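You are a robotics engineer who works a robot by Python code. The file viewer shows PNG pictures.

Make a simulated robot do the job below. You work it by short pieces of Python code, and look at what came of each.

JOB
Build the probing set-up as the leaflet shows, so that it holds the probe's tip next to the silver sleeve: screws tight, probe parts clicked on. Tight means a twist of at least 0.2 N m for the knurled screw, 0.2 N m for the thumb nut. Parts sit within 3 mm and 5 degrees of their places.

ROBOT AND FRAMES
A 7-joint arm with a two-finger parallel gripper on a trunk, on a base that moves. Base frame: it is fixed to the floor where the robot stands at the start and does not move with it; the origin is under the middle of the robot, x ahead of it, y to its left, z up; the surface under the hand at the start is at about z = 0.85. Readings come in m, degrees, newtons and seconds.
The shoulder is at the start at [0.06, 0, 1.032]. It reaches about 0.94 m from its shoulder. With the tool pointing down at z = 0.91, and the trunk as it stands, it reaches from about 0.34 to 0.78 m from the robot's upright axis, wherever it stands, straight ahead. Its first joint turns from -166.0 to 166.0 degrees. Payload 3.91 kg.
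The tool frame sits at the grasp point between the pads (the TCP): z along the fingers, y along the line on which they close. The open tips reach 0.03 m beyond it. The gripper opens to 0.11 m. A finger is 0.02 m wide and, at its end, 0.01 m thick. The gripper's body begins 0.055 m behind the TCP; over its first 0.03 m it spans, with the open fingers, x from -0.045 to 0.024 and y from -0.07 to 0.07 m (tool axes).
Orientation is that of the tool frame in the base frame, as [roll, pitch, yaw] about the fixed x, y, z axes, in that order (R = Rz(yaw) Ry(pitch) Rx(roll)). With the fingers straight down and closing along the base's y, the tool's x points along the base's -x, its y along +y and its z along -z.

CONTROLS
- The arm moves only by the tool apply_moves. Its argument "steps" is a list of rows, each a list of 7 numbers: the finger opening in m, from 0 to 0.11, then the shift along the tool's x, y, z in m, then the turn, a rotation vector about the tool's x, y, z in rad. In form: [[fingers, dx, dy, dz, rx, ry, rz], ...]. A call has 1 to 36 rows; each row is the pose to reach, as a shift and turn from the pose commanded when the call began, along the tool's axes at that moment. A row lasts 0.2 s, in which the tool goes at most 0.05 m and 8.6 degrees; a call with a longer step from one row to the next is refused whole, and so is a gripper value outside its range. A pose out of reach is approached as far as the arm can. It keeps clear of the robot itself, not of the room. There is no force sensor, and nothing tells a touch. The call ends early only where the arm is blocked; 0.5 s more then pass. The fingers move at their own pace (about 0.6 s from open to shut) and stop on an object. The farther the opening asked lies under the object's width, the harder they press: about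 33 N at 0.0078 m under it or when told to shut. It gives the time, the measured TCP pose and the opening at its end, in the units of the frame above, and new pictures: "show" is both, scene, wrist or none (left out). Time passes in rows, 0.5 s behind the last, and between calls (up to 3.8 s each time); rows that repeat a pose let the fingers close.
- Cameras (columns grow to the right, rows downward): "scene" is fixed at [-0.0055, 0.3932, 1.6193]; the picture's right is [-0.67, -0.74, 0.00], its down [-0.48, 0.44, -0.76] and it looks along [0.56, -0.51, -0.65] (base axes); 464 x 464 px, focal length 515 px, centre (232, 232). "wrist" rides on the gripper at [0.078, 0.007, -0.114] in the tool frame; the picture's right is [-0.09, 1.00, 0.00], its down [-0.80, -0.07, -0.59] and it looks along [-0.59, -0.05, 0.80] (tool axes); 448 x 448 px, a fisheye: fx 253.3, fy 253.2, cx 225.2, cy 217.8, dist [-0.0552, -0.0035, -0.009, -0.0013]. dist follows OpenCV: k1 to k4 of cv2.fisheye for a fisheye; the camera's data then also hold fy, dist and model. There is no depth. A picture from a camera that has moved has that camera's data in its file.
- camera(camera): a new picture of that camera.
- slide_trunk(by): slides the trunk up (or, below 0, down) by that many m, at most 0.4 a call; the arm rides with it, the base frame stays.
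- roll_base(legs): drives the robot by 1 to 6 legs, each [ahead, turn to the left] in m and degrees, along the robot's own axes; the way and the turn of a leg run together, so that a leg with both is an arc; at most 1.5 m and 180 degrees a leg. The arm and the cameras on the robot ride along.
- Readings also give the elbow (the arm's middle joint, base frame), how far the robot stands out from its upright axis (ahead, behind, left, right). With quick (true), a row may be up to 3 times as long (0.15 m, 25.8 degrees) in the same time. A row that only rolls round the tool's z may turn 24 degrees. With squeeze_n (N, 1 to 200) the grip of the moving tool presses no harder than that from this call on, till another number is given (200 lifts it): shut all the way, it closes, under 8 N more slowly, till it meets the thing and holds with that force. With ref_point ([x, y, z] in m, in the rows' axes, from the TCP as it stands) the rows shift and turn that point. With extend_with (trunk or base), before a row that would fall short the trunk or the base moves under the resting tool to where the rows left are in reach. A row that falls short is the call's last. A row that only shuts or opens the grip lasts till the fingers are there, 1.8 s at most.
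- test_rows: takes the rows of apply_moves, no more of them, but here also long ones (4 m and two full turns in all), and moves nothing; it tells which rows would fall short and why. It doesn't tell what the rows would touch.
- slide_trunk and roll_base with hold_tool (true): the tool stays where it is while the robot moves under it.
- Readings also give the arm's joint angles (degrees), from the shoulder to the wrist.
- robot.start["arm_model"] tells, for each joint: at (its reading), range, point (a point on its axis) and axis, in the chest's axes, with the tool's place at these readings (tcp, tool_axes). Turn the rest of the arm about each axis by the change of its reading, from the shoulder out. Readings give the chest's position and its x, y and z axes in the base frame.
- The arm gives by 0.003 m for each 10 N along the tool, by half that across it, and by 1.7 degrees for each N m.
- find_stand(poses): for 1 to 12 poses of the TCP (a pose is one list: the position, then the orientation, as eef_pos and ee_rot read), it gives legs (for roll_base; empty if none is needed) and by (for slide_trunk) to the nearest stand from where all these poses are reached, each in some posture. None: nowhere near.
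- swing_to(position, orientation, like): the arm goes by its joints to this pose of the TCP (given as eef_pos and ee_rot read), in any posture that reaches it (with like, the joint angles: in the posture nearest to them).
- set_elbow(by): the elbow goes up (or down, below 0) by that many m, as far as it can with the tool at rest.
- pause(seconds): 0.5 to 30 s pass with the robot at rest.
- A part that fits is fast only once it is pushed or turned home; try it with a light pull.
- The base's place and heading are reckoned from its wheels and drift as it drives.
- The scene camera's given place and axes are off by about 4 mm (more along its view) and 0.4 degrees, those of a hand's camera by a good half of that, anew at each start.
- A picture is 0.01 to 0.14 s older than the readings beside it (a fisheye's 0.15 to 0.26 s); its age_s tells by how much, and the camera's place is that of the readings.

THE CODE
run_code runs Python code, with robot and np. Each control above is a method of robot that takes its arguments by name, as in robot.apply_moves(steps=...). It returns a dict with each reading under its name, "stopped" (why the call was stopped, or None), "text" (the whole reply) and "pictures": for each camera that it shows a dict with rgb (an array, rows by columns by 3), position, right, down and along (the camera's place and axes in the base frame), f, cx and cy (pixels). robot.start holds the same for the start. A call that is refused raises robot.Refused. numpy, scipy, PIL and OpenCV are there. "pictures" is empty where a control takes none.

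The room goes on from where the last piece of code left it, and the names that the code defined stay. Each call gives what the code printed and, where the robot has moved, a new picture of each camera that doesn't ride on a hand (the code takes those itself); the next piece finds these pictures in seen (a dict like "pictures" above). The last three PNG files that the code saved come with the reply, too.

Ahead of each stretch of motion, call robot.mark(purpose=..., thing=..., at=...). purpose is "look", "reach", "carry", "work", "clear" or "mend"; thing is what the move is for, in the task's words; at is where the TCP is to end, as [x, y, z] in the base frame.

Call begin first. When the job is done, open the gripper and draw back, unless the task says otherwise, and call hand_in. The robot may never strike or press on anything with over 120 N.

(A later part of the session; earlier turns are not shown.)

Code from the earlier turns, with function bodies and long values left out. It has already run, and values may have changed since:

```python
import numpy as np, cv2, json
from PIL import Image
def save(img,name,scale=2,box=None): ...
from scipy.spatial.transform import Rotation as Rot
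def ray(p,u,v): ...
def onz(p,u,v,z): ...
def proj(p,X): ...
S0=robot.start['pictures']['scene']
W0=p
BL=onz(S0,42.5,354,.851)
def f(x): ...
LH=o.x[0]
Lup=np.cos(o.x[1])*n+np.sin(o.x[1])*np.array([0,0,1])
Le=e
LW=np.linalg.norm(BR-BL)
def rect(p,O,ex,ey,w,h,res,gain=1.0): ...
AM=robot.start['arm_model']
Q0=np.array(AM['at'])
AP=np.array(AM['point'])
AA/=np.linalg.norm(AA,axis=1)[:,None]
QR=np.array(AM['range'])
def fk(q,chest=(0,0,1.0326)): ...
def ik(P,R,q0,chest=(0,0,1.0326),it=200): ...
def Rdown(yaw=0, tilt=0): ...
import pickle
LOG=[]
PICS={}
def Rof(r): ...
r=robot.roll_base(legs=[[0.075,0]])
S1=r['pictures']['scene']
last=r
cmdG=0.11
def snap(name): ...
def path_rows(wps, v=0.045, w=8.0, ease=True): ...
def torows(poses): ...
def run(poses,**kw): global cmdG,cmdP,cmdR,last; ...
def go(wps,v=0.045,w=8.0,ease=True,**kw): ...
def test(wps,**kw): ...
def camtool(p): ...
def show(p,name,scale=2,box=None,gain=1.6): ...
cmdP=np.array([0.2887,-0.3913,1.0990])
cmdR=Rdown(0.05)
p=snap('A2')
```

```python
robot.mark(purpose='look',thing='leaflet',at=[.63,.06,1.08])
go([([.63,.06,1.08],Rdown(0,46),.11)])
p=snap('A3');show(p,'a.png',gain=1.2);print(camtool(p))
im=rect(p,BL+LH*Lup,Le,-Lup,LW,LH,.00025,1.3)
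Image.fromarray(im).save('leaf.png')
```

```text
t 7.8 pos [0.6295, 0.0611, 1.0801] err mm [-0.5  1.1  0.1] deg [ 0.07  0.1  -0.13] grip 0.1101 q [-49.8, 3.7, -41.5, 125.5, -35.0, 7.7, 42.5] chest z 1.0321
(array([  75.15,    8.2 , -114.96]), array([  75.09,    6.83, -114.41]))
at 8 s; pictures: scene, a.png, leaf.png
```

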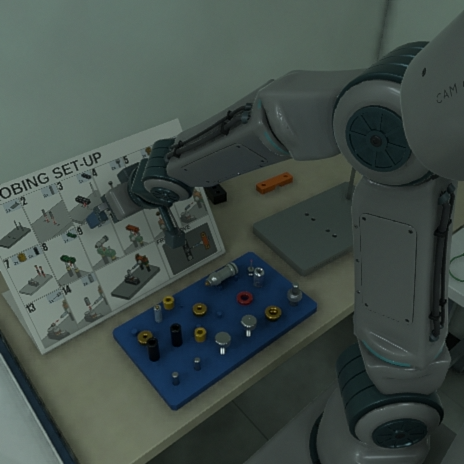

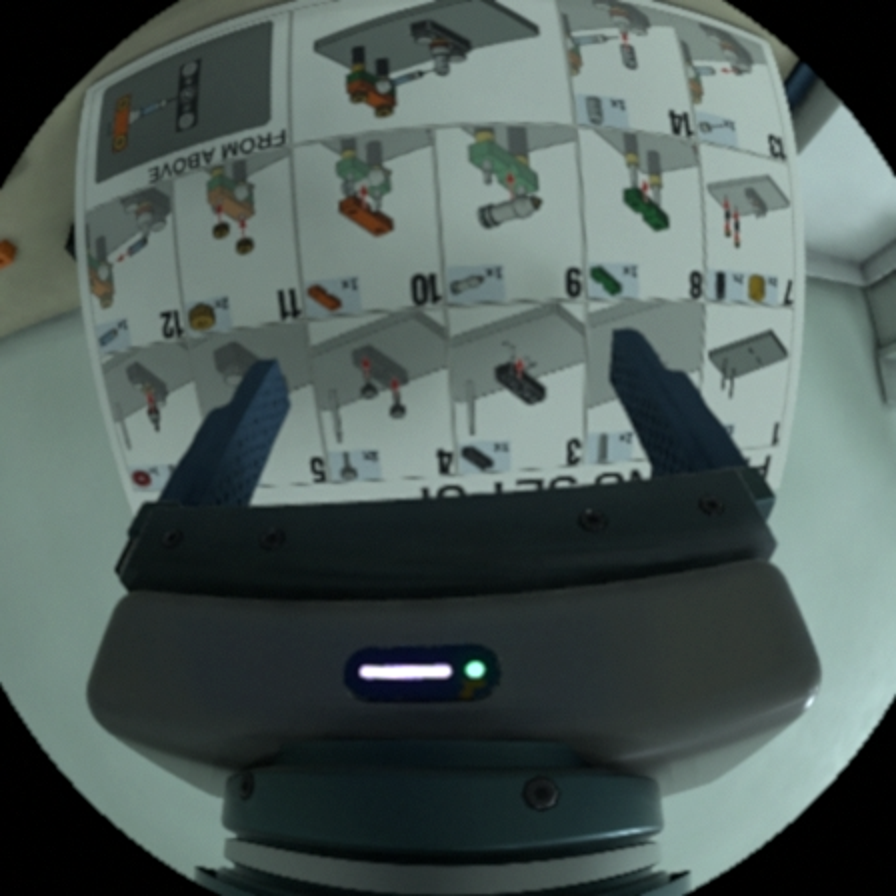

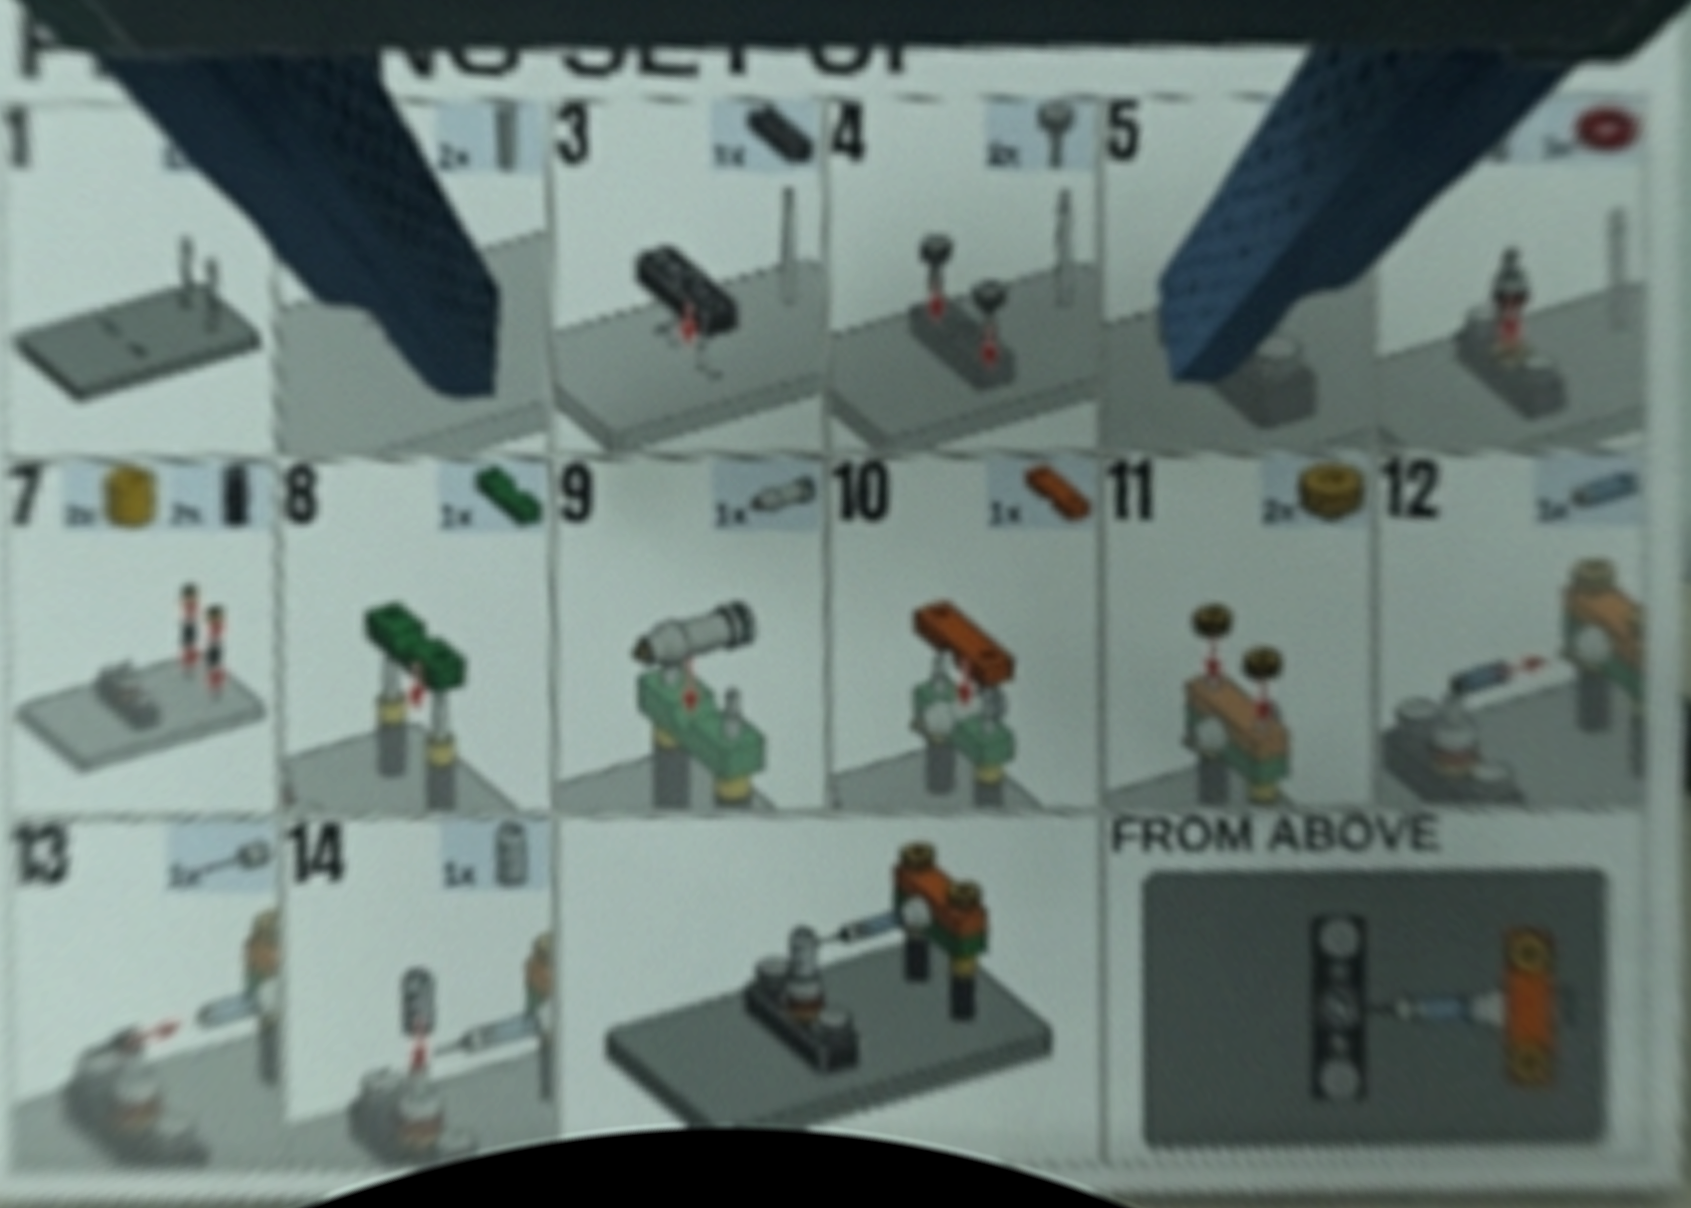

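```python
def tri(obs):
    A=np.zeros((3,3));b=np.zeros(3)
    for p,u,v in obs:
        d=ray(p,u,v);o=np.array(p['position']);wt=1/(1.0 if p.get('model') else 2.5)**2
        M=(np.eye(3)-np.outer(d,d))*wt;A+=M;b+=M@o
    X=np.linalg.solve(A,b)
    return X,[np.round(proj(p,X)[0]-[u,v],1) for p,u,v in obs]
from PIL import ImageDraw
def zoom(p,box,scale,name,gain=1.6,pts=None,step=10,gamma=1.0):
    x0,y0,x1,y1=[int(a) for a in box]
    im=(np.clip(p['rgb'].astype(float)*gain/255,0,1)**gamma*255).astype(np.uint8)
    im=Image.fromarray(im).crop((x0,y0,x1,y1)).resize(((x1-x0)*scale,(y1-y0)*scale),Image.BICUBIC)
    d=ImageDraw.Draw(im)
    T=lambda u,v:((u-x0+.5)*scale-.5,(v-y0+.5)*scale-.5)
    for u in range(-(-x0//step)*step,x1,step):
        x,_=T(u,0);d.line([x,0,x,6],fill=(255,255,0));d.text((x+2,6),str(u),fill=(255,255,0))
    for v in range(-(-y0//step)*step,y1,step):
        _,y=T(0,v);d.line([0,y,6,y],fill=(255,255,0));d.text((8,y-5),str(v),fill=(255,255,0))
    if pts is not None:
        for u,v in pts:
            x,y=T(u,v);d.ellipse([x-1,y-1,x+1,y+1],fill=(255,0,255))
    if name: im.save(name)
    return im
zoom(PICS['A2'],(95,0,410,165),5,'a.png',gain=1.4)
zoom(S0,(105,245,325,415),7,'b.png',gain=2)
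```

```text
at 8 s; pictures: a.png, b.png
```

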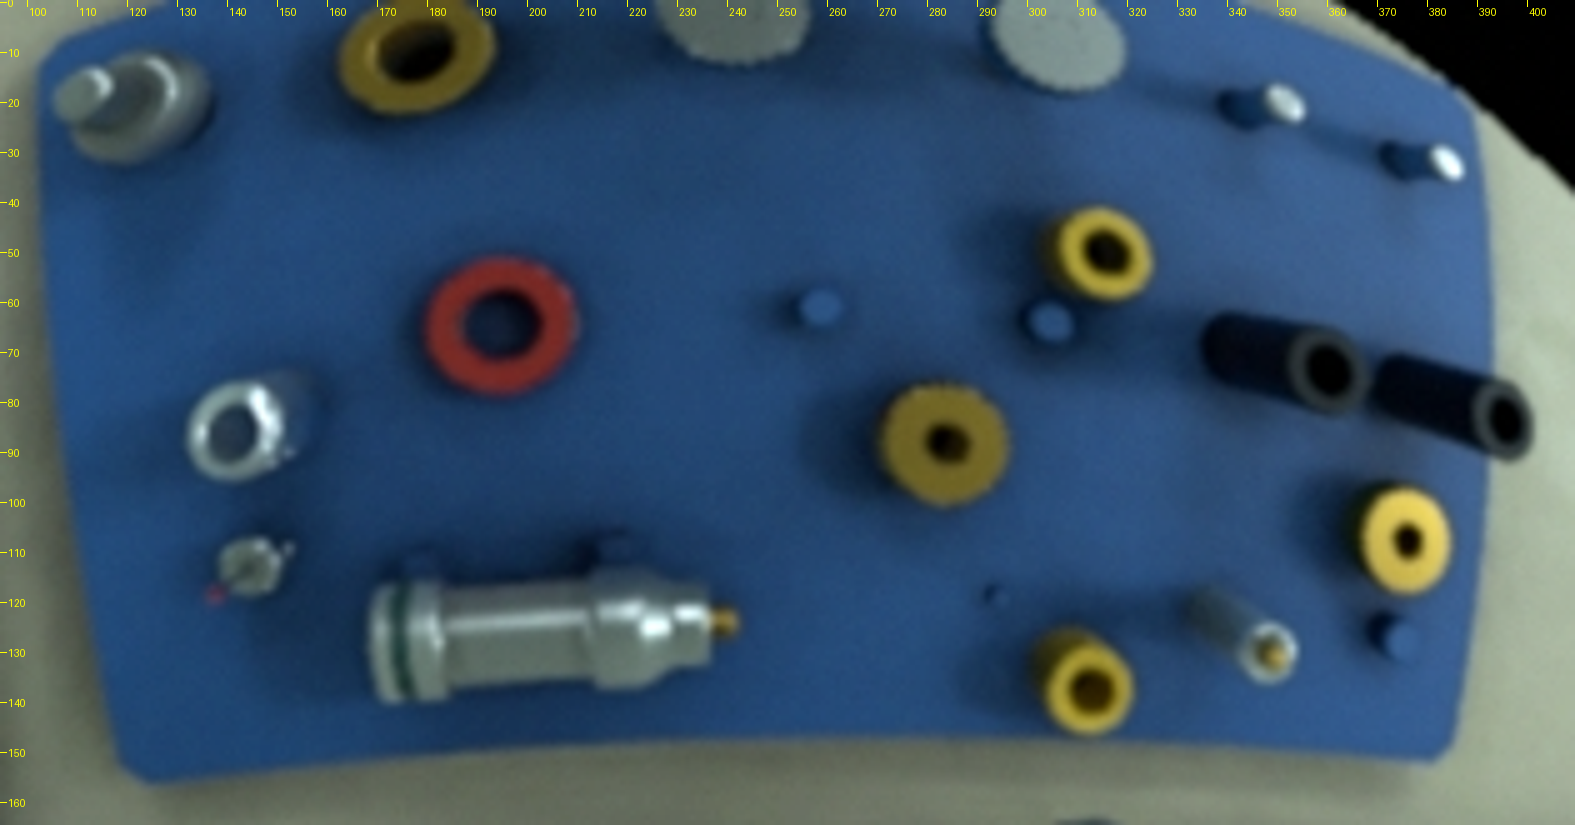

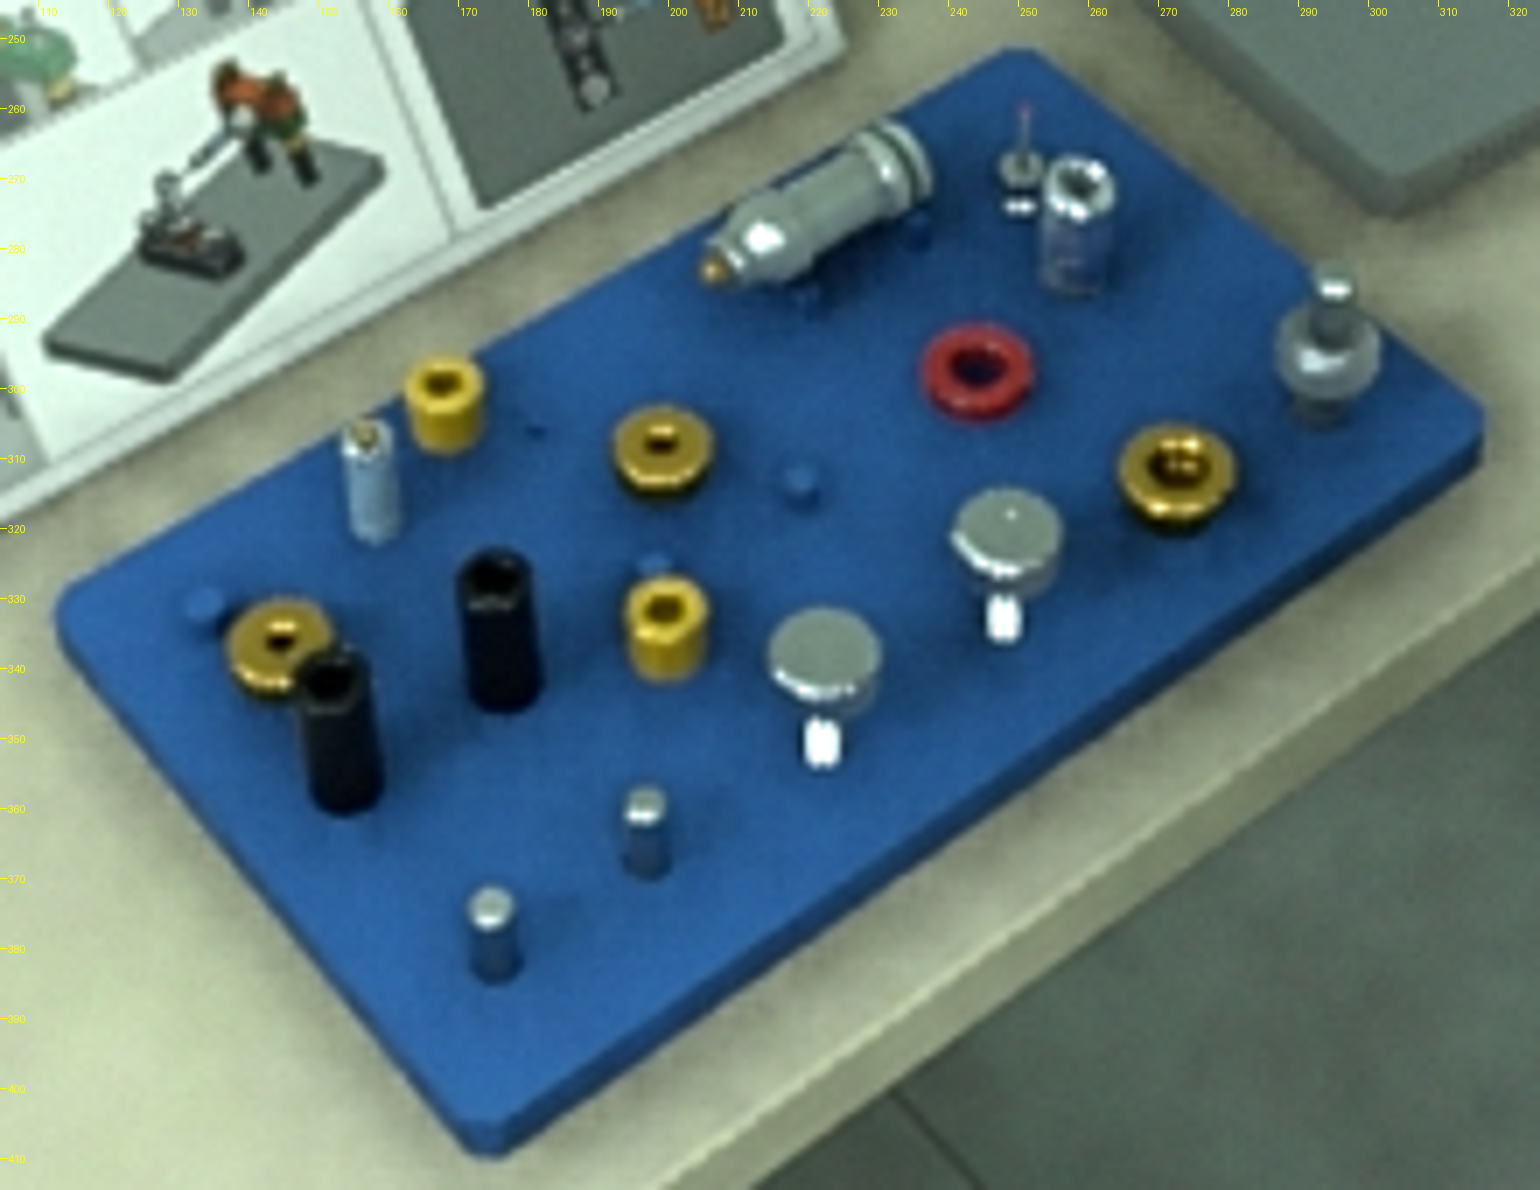

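```python
OBS={}  # name -> {pic:(u,v)}
def add(pic,x0,y0,scale,d):
    for k,(X,Y) in d.items(): OBS.setdefault(k,{})[pic]=((X+.5)/scale-.5+x0,(Y+.5)/scale-.5+y0)
add('A2',95,0,5,dict(stud=(78,98),bush=(416,50),screwB=(1060,42),pinB=(1286,103),pinA=(1448,163),yel1=(1106,253),blk1=(1329,371),blk2=(1503,420),nut1=(946,443),nut2=(1407,540),yel2=(1090,690),ext=(1273,656),ring=(502,325),sleeve=(228,434),ruby=(216,594),peg1=(820,306),peg2=(1051,323),peg3=(1398,641),peg4=(996,595),ptip=(738,622)))
add('S0',105,245,7,dict(stud=(1334,278),bush=(1178,466),screwA=(1007,526),screwB=(825,649),pinB=(645,802),pinA=(491,905),yel1=(666,608),blk1=(494,576),blk2=(333,679),nut1=(663,442),nut2=(281,640),yel2=(443,384),ext=(364,430),ring=(977,366),sleeve=(1079,183),ruby=(1025,112),peg1=(800,480),peg2=(654,566),peg3=(203,605),peg4=(537,431),ptip=(708,272)))
for k,o in OBS.items():
    if len(o)>1:
        X,res=tri([(PICS[n],*uv) for n,uv in o.items()]);print(k,X.round(4),res)
zoom(PICS['A1'],(30,0,330,260),5,'a.png',gain=1.5)
zoom(S0,(190,150,440,280),6,'b.png',gain=2)
zoom(PICS['W1'],(130,140,448,260),5,'c.png',gain=2)
```

```text
stud [ 0.4066 -0.1412  0.916 ] [array([-0.3,  0. ]), array([-0.8,  0.6])]
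bush [ 0.4086 -0.0846  0.883 ] [array([-0.4, -0.1]), array([-1.3,  0.5])]
screwB [0.4153 0.0334 0.9033] [array([-0.2, -0.2]), array([-1., -0.])]
pinB [0.4162 0.0881 0.8908] [array([0., 0.]), array([0.1, 0.1])]
pinA [0.4181 0.1326 0.8904] [array([0.1, 0.1]), array([0.4, 0.2])]
yel1 [0.4611 0.0446 0.8858] [array([ 0., -0.]), array([0.1, 0.1])]
blk1 [0.4802 0.0818 0.9117] [array([0.1, 0.1]), array([0.5, 0.3])]
blk2 [0.4823 0.1291 0.9102] [array([0.1, 0.1]), array([0.6, 0.4])]
nut1 [0.5045 0.0096 0.8854] [array([ 0., -0.]), array([0.1, 0.1])]
nut2 [0.5188 0.1214 0.883 ] [array([0.2, 0.2]), array([1. , 0.6])]
yel2 [0.5582 0.0405 0.8862] [array([0.1, 0.2]), array([0.8, 0.5])]
ext [0.5433 0.0746 0.9056] [array([0.2, 0.3]), array([1.2, 0.8])]
ring [ 0.4743 -0.0746  0.8769] [array([-0.3, -0.2]), array([-0.9,  0.2])]
sleeve [ 0.4857 -0.1236  0.9057] [array([-0.4, -0.1]), array([-1. ,  0.4])]
ruby [ 0.5169 -0.1318  0.9057] [array([-0.4, -0.2]), array([-1.3,  0.4])]
peg1 [ 0.4755 -0.0125  0.8777] [array([-0.1, -0.1]), array([-0.2,  0. ])]
peg2 [0.478  0.0344 0.8784] [array([0.1, 0. ]), array([0.3, 0.1])]
peg3 [0.5465 0.1267 0.8748] [array([0.2, 0.3]), array([1.3, 0.9])]
peg4 [0.5414 0.0237 0.869 ] [array([0.1, 0.1]), array([0.5, 0.2])]
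ptip [ 0.5387 -0.0341  0.8936] [array([-0.1, -0.1]), array([-0.4, -0.1])]
at 8 s; pictures: a.png, b.png, c.png
```

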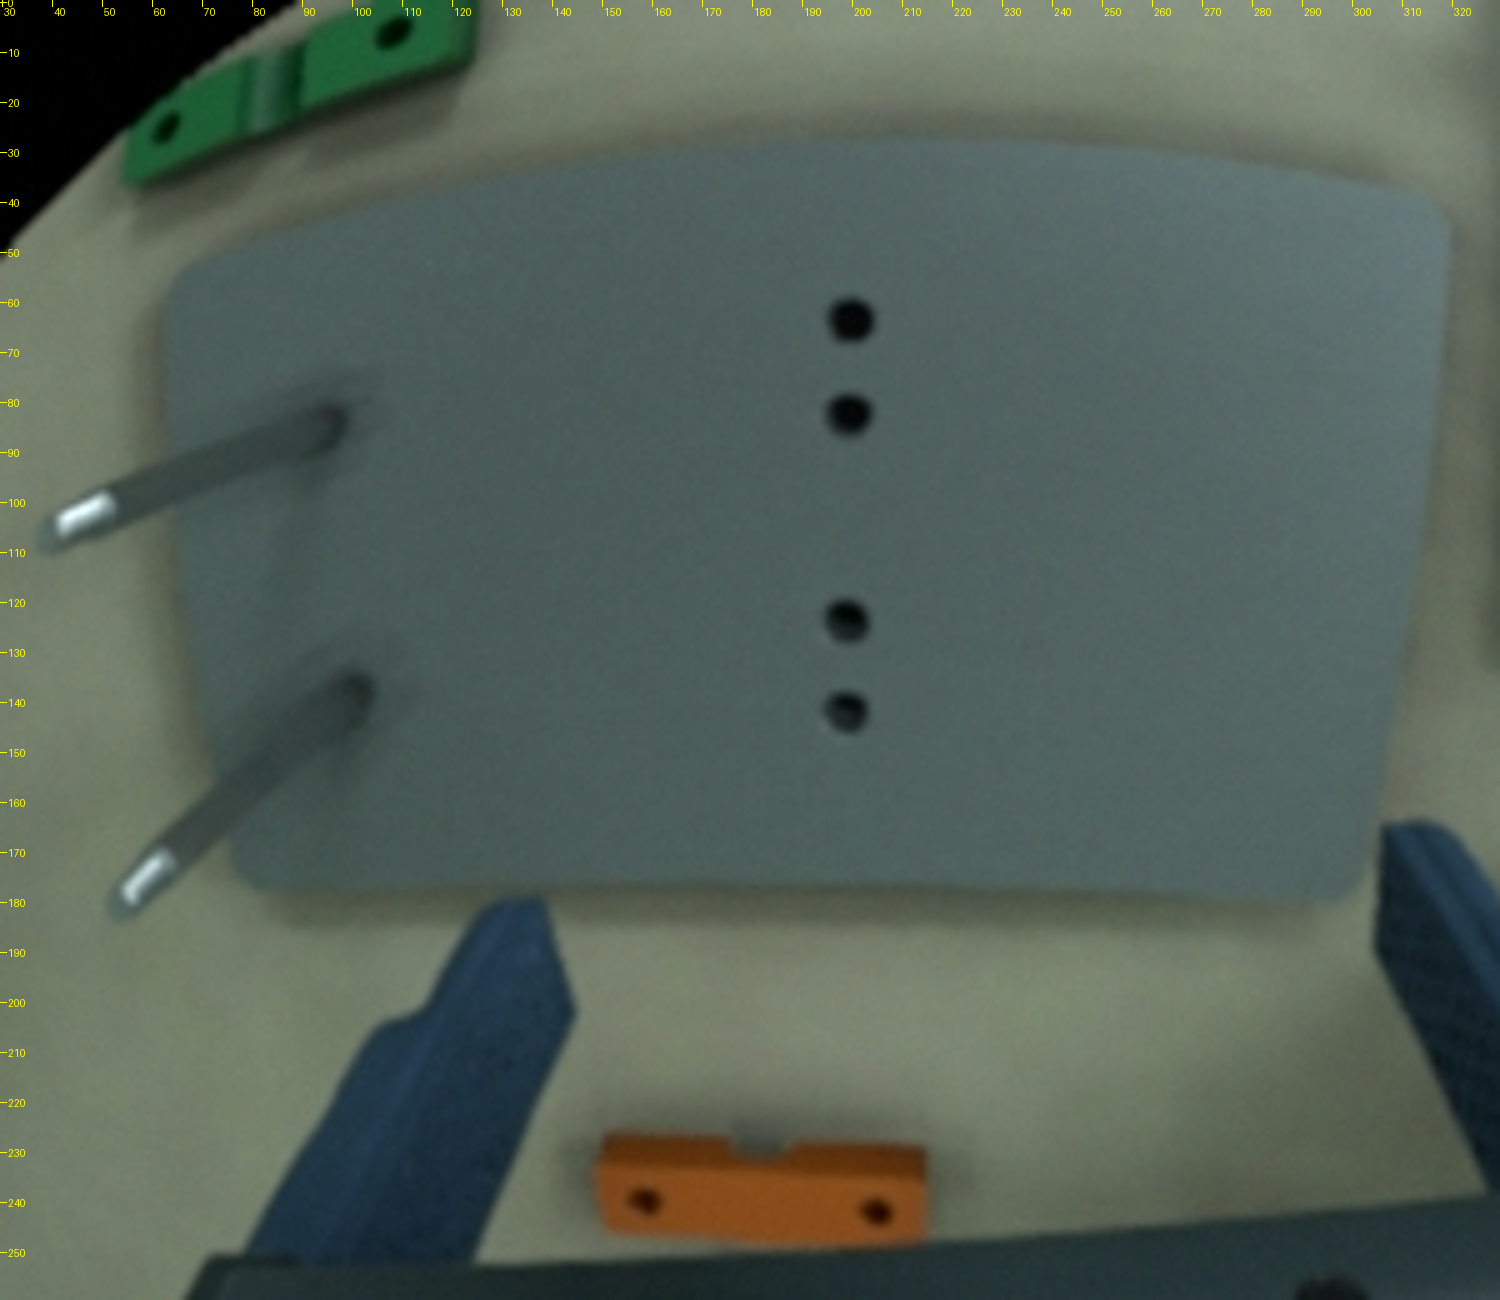

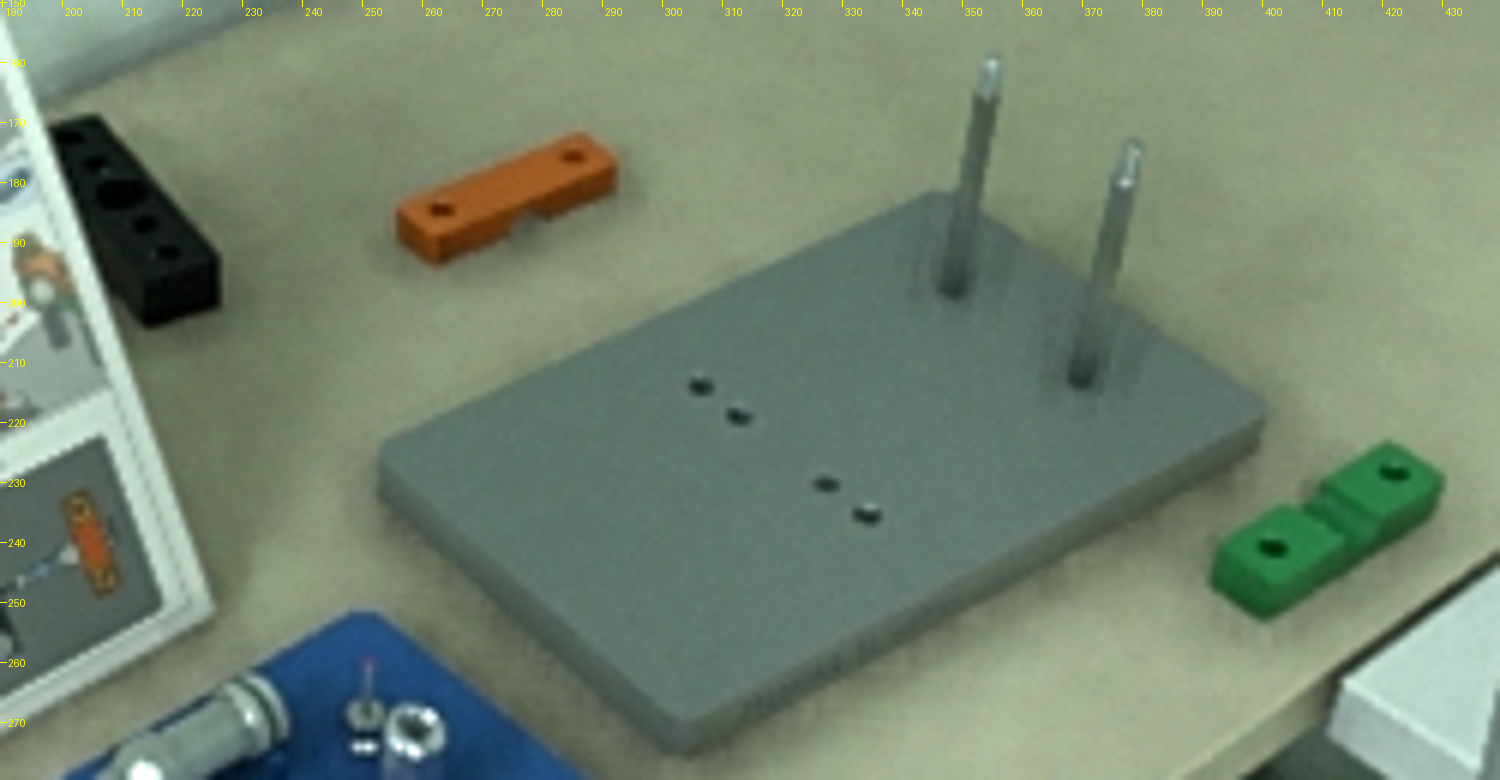

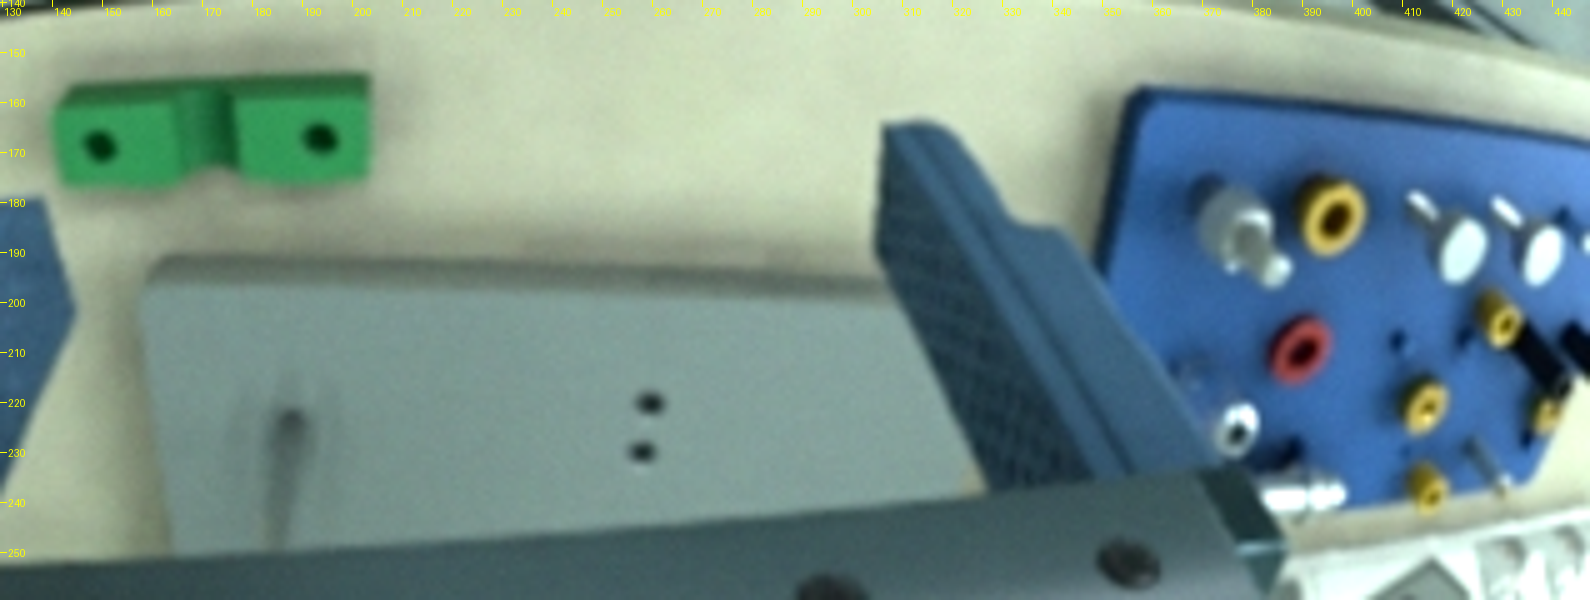

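```python
add('A1',30,0,5,dict(h4=(851,319),h3=(849,414),h2=(847,620),h1=(846,712),postN=(50,535),postF=(120,903),or1=(645,1201),or2=(877,1212),gr1=(166,128),gr2=(393,31)))
add('S0',190,150,6,dict(h4=(867,514),h3=(826,484),h2=(739,415),h1=(701,384),postN=(1133,146),postF=(991,60),or1=(573,156),or2=(441,208),gr1=(1394,473),gr2=(1272,548),bk1=(70,135),bk2=(96,163),bkc=(121,193),bk3=(145,224),bk4=(168,252)))
add('W1',130,140,5,dict(gr1=(100,146),gr2=(321,138),h4=(650,403),h3=(642,453),stud=(1274,271),bush=(1334,217),ring=(1301,349),sleeve=(1237,430),nut1=(1425,407),screwA=(1463,251),screwB=(1543,256),yel1=(1503,324),yel2=(1432,495)))
for k in 'h1 h2 h3 h4 postN postF or1 or2 gr1 gr2 screwA'.split():
    X,res=tri([(PICS[n],*uv) for n,uv in OBS[k].items()]);print(k,X.round(4),res)
YAW=-8
robot.mark(purpose='reach',thing='first dowel pin',at=[.418,.133,.905])
go([([.50,.10,1.0],Rdown(YAW),.03)])
p=snap('B1');show(p,'a.png');print(camtool(p))
go([([.418,.133,.945],Rdown(YAW),.03)])
p=snap('B2');show(p,'b.png');print(camtool(p))
```

```text
h1 [ 0.5634 -0.3594  0.8759] [array([-0.,  0.]), array([0.1, 0.1])]
h2 [ 0.5419 -0.3566  0.8751] [array([-0.,  0.]), array([-0.,  0.])]
h3 [ 0.4956 -0.3521  0.87  ] [array([-0.7,  0.1]), array([-0.3,  0.9]), array([0.3, 0.1])]
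h4 [ 0.4737 -0.3493  0.8703] [array([-0.7,  0. ]), array([-0.2,  1.1]), array([0.3, 0.2])]
postN [ 0.47   -0.4722  0.9794] [array([-0.4,  0. ]), array([-1. ,  0.7])]
postF [ 0.5378 -0.4771  0.9831] [array([-0.2, -0.1]), array([-0.6,  0.3])]
or1 [ 0.7061 -0.4412  0.8705] [array([-0. ,  0.1]), array([0.2, 0.3])]
or2 [ 0.716  -0.3727  0.87  ] [array([0. , 0.2]), array([0.5, 0.7])]
gr1 [ 0.3601 -0.5156  0.8694] [array([-0.3,  0.1]), array([-1.3, -0.1]), array([ 0. , -0.2])]
gr2 [ 0.3659 -0.4462  0.8694] [array([-0.4,  0.1]), array([-0.8,  0. ]), array([ 0.1, -0.2])]
screwA [ 0.4097 -0.0292  0.8983] [array([1.4, 2.1]), array([0. , 0.3])]
t 9.8 pos [0.4994, 0.1, 0.9978] err mm [-0.6  0.  -2.2] deg [-0.04 -0.3   0.2 ] grip 0.0298 q [-41.1, 8.8, -28.1, 123.0, 5.4, 49.1, 17.6] chest z 1.0321
(array([  77.33,    7.01, -113.1 ]), array([  76.1 ,    7.36, -115.7 ]))
t 11.2 pos [0.4171, 0.1332, 0.9455] err mm [-0.9  0.2  0.5] deg [-0.05 -0.4   0.2 ] grip 0.0298 q [-47.6, 5.6, -23.5, 138.0, 3.5, 36.6, 29.3] chest z 1.0321
(array([  79.62,    6.08, -114.8 ]), array([  77.88,    6.28, -114.85]))
at 11 s; pictures: scene, a.png, b.png
```

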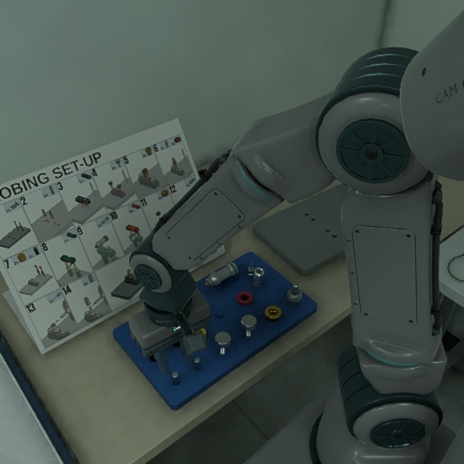

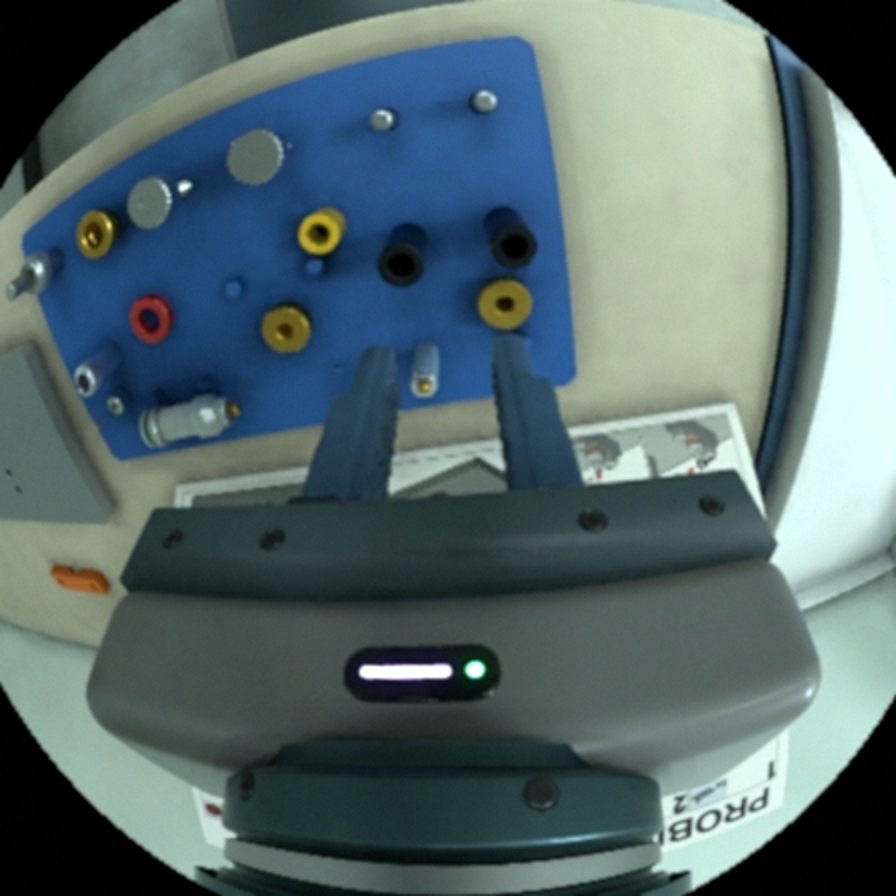

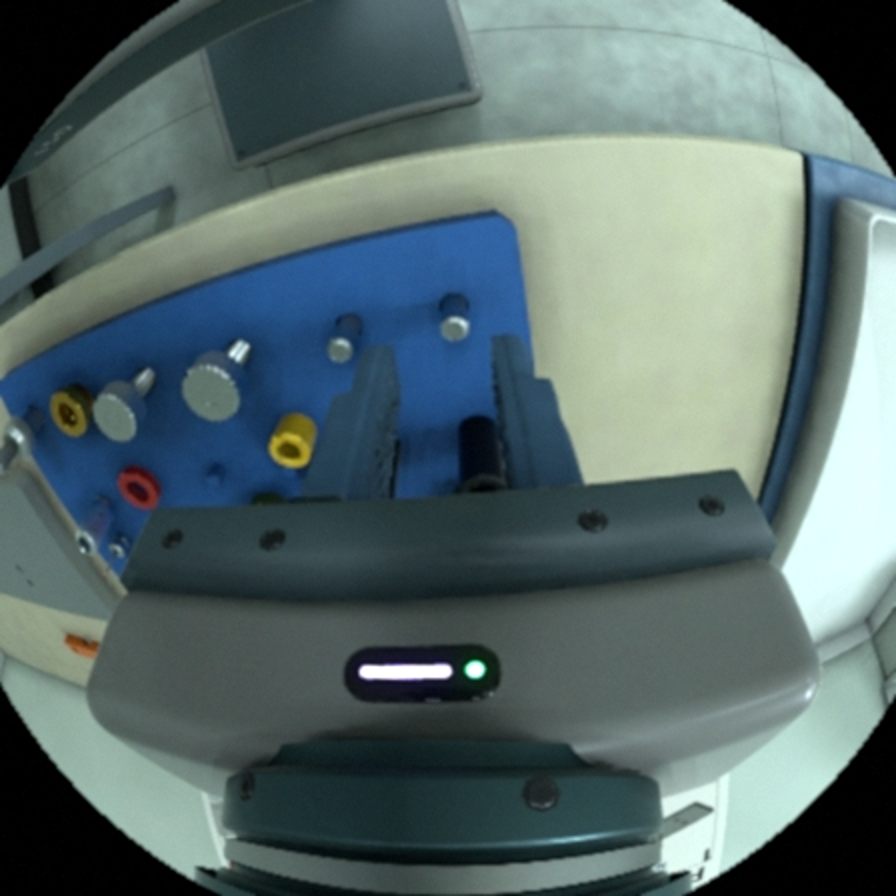

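```python
zoom(PICS['B1'],(0,10,300,260),5,'a.png',gain=1.3)
zoom(PICS['B2'],(0,100,300,300),5,'b.png',gain=1.3)
zoom(PICS['A1'],(330,0,448,160),7,'c.png',gain=1.3)
```

```text
at 11 s; pictures: a.png, b.png, c.png
```

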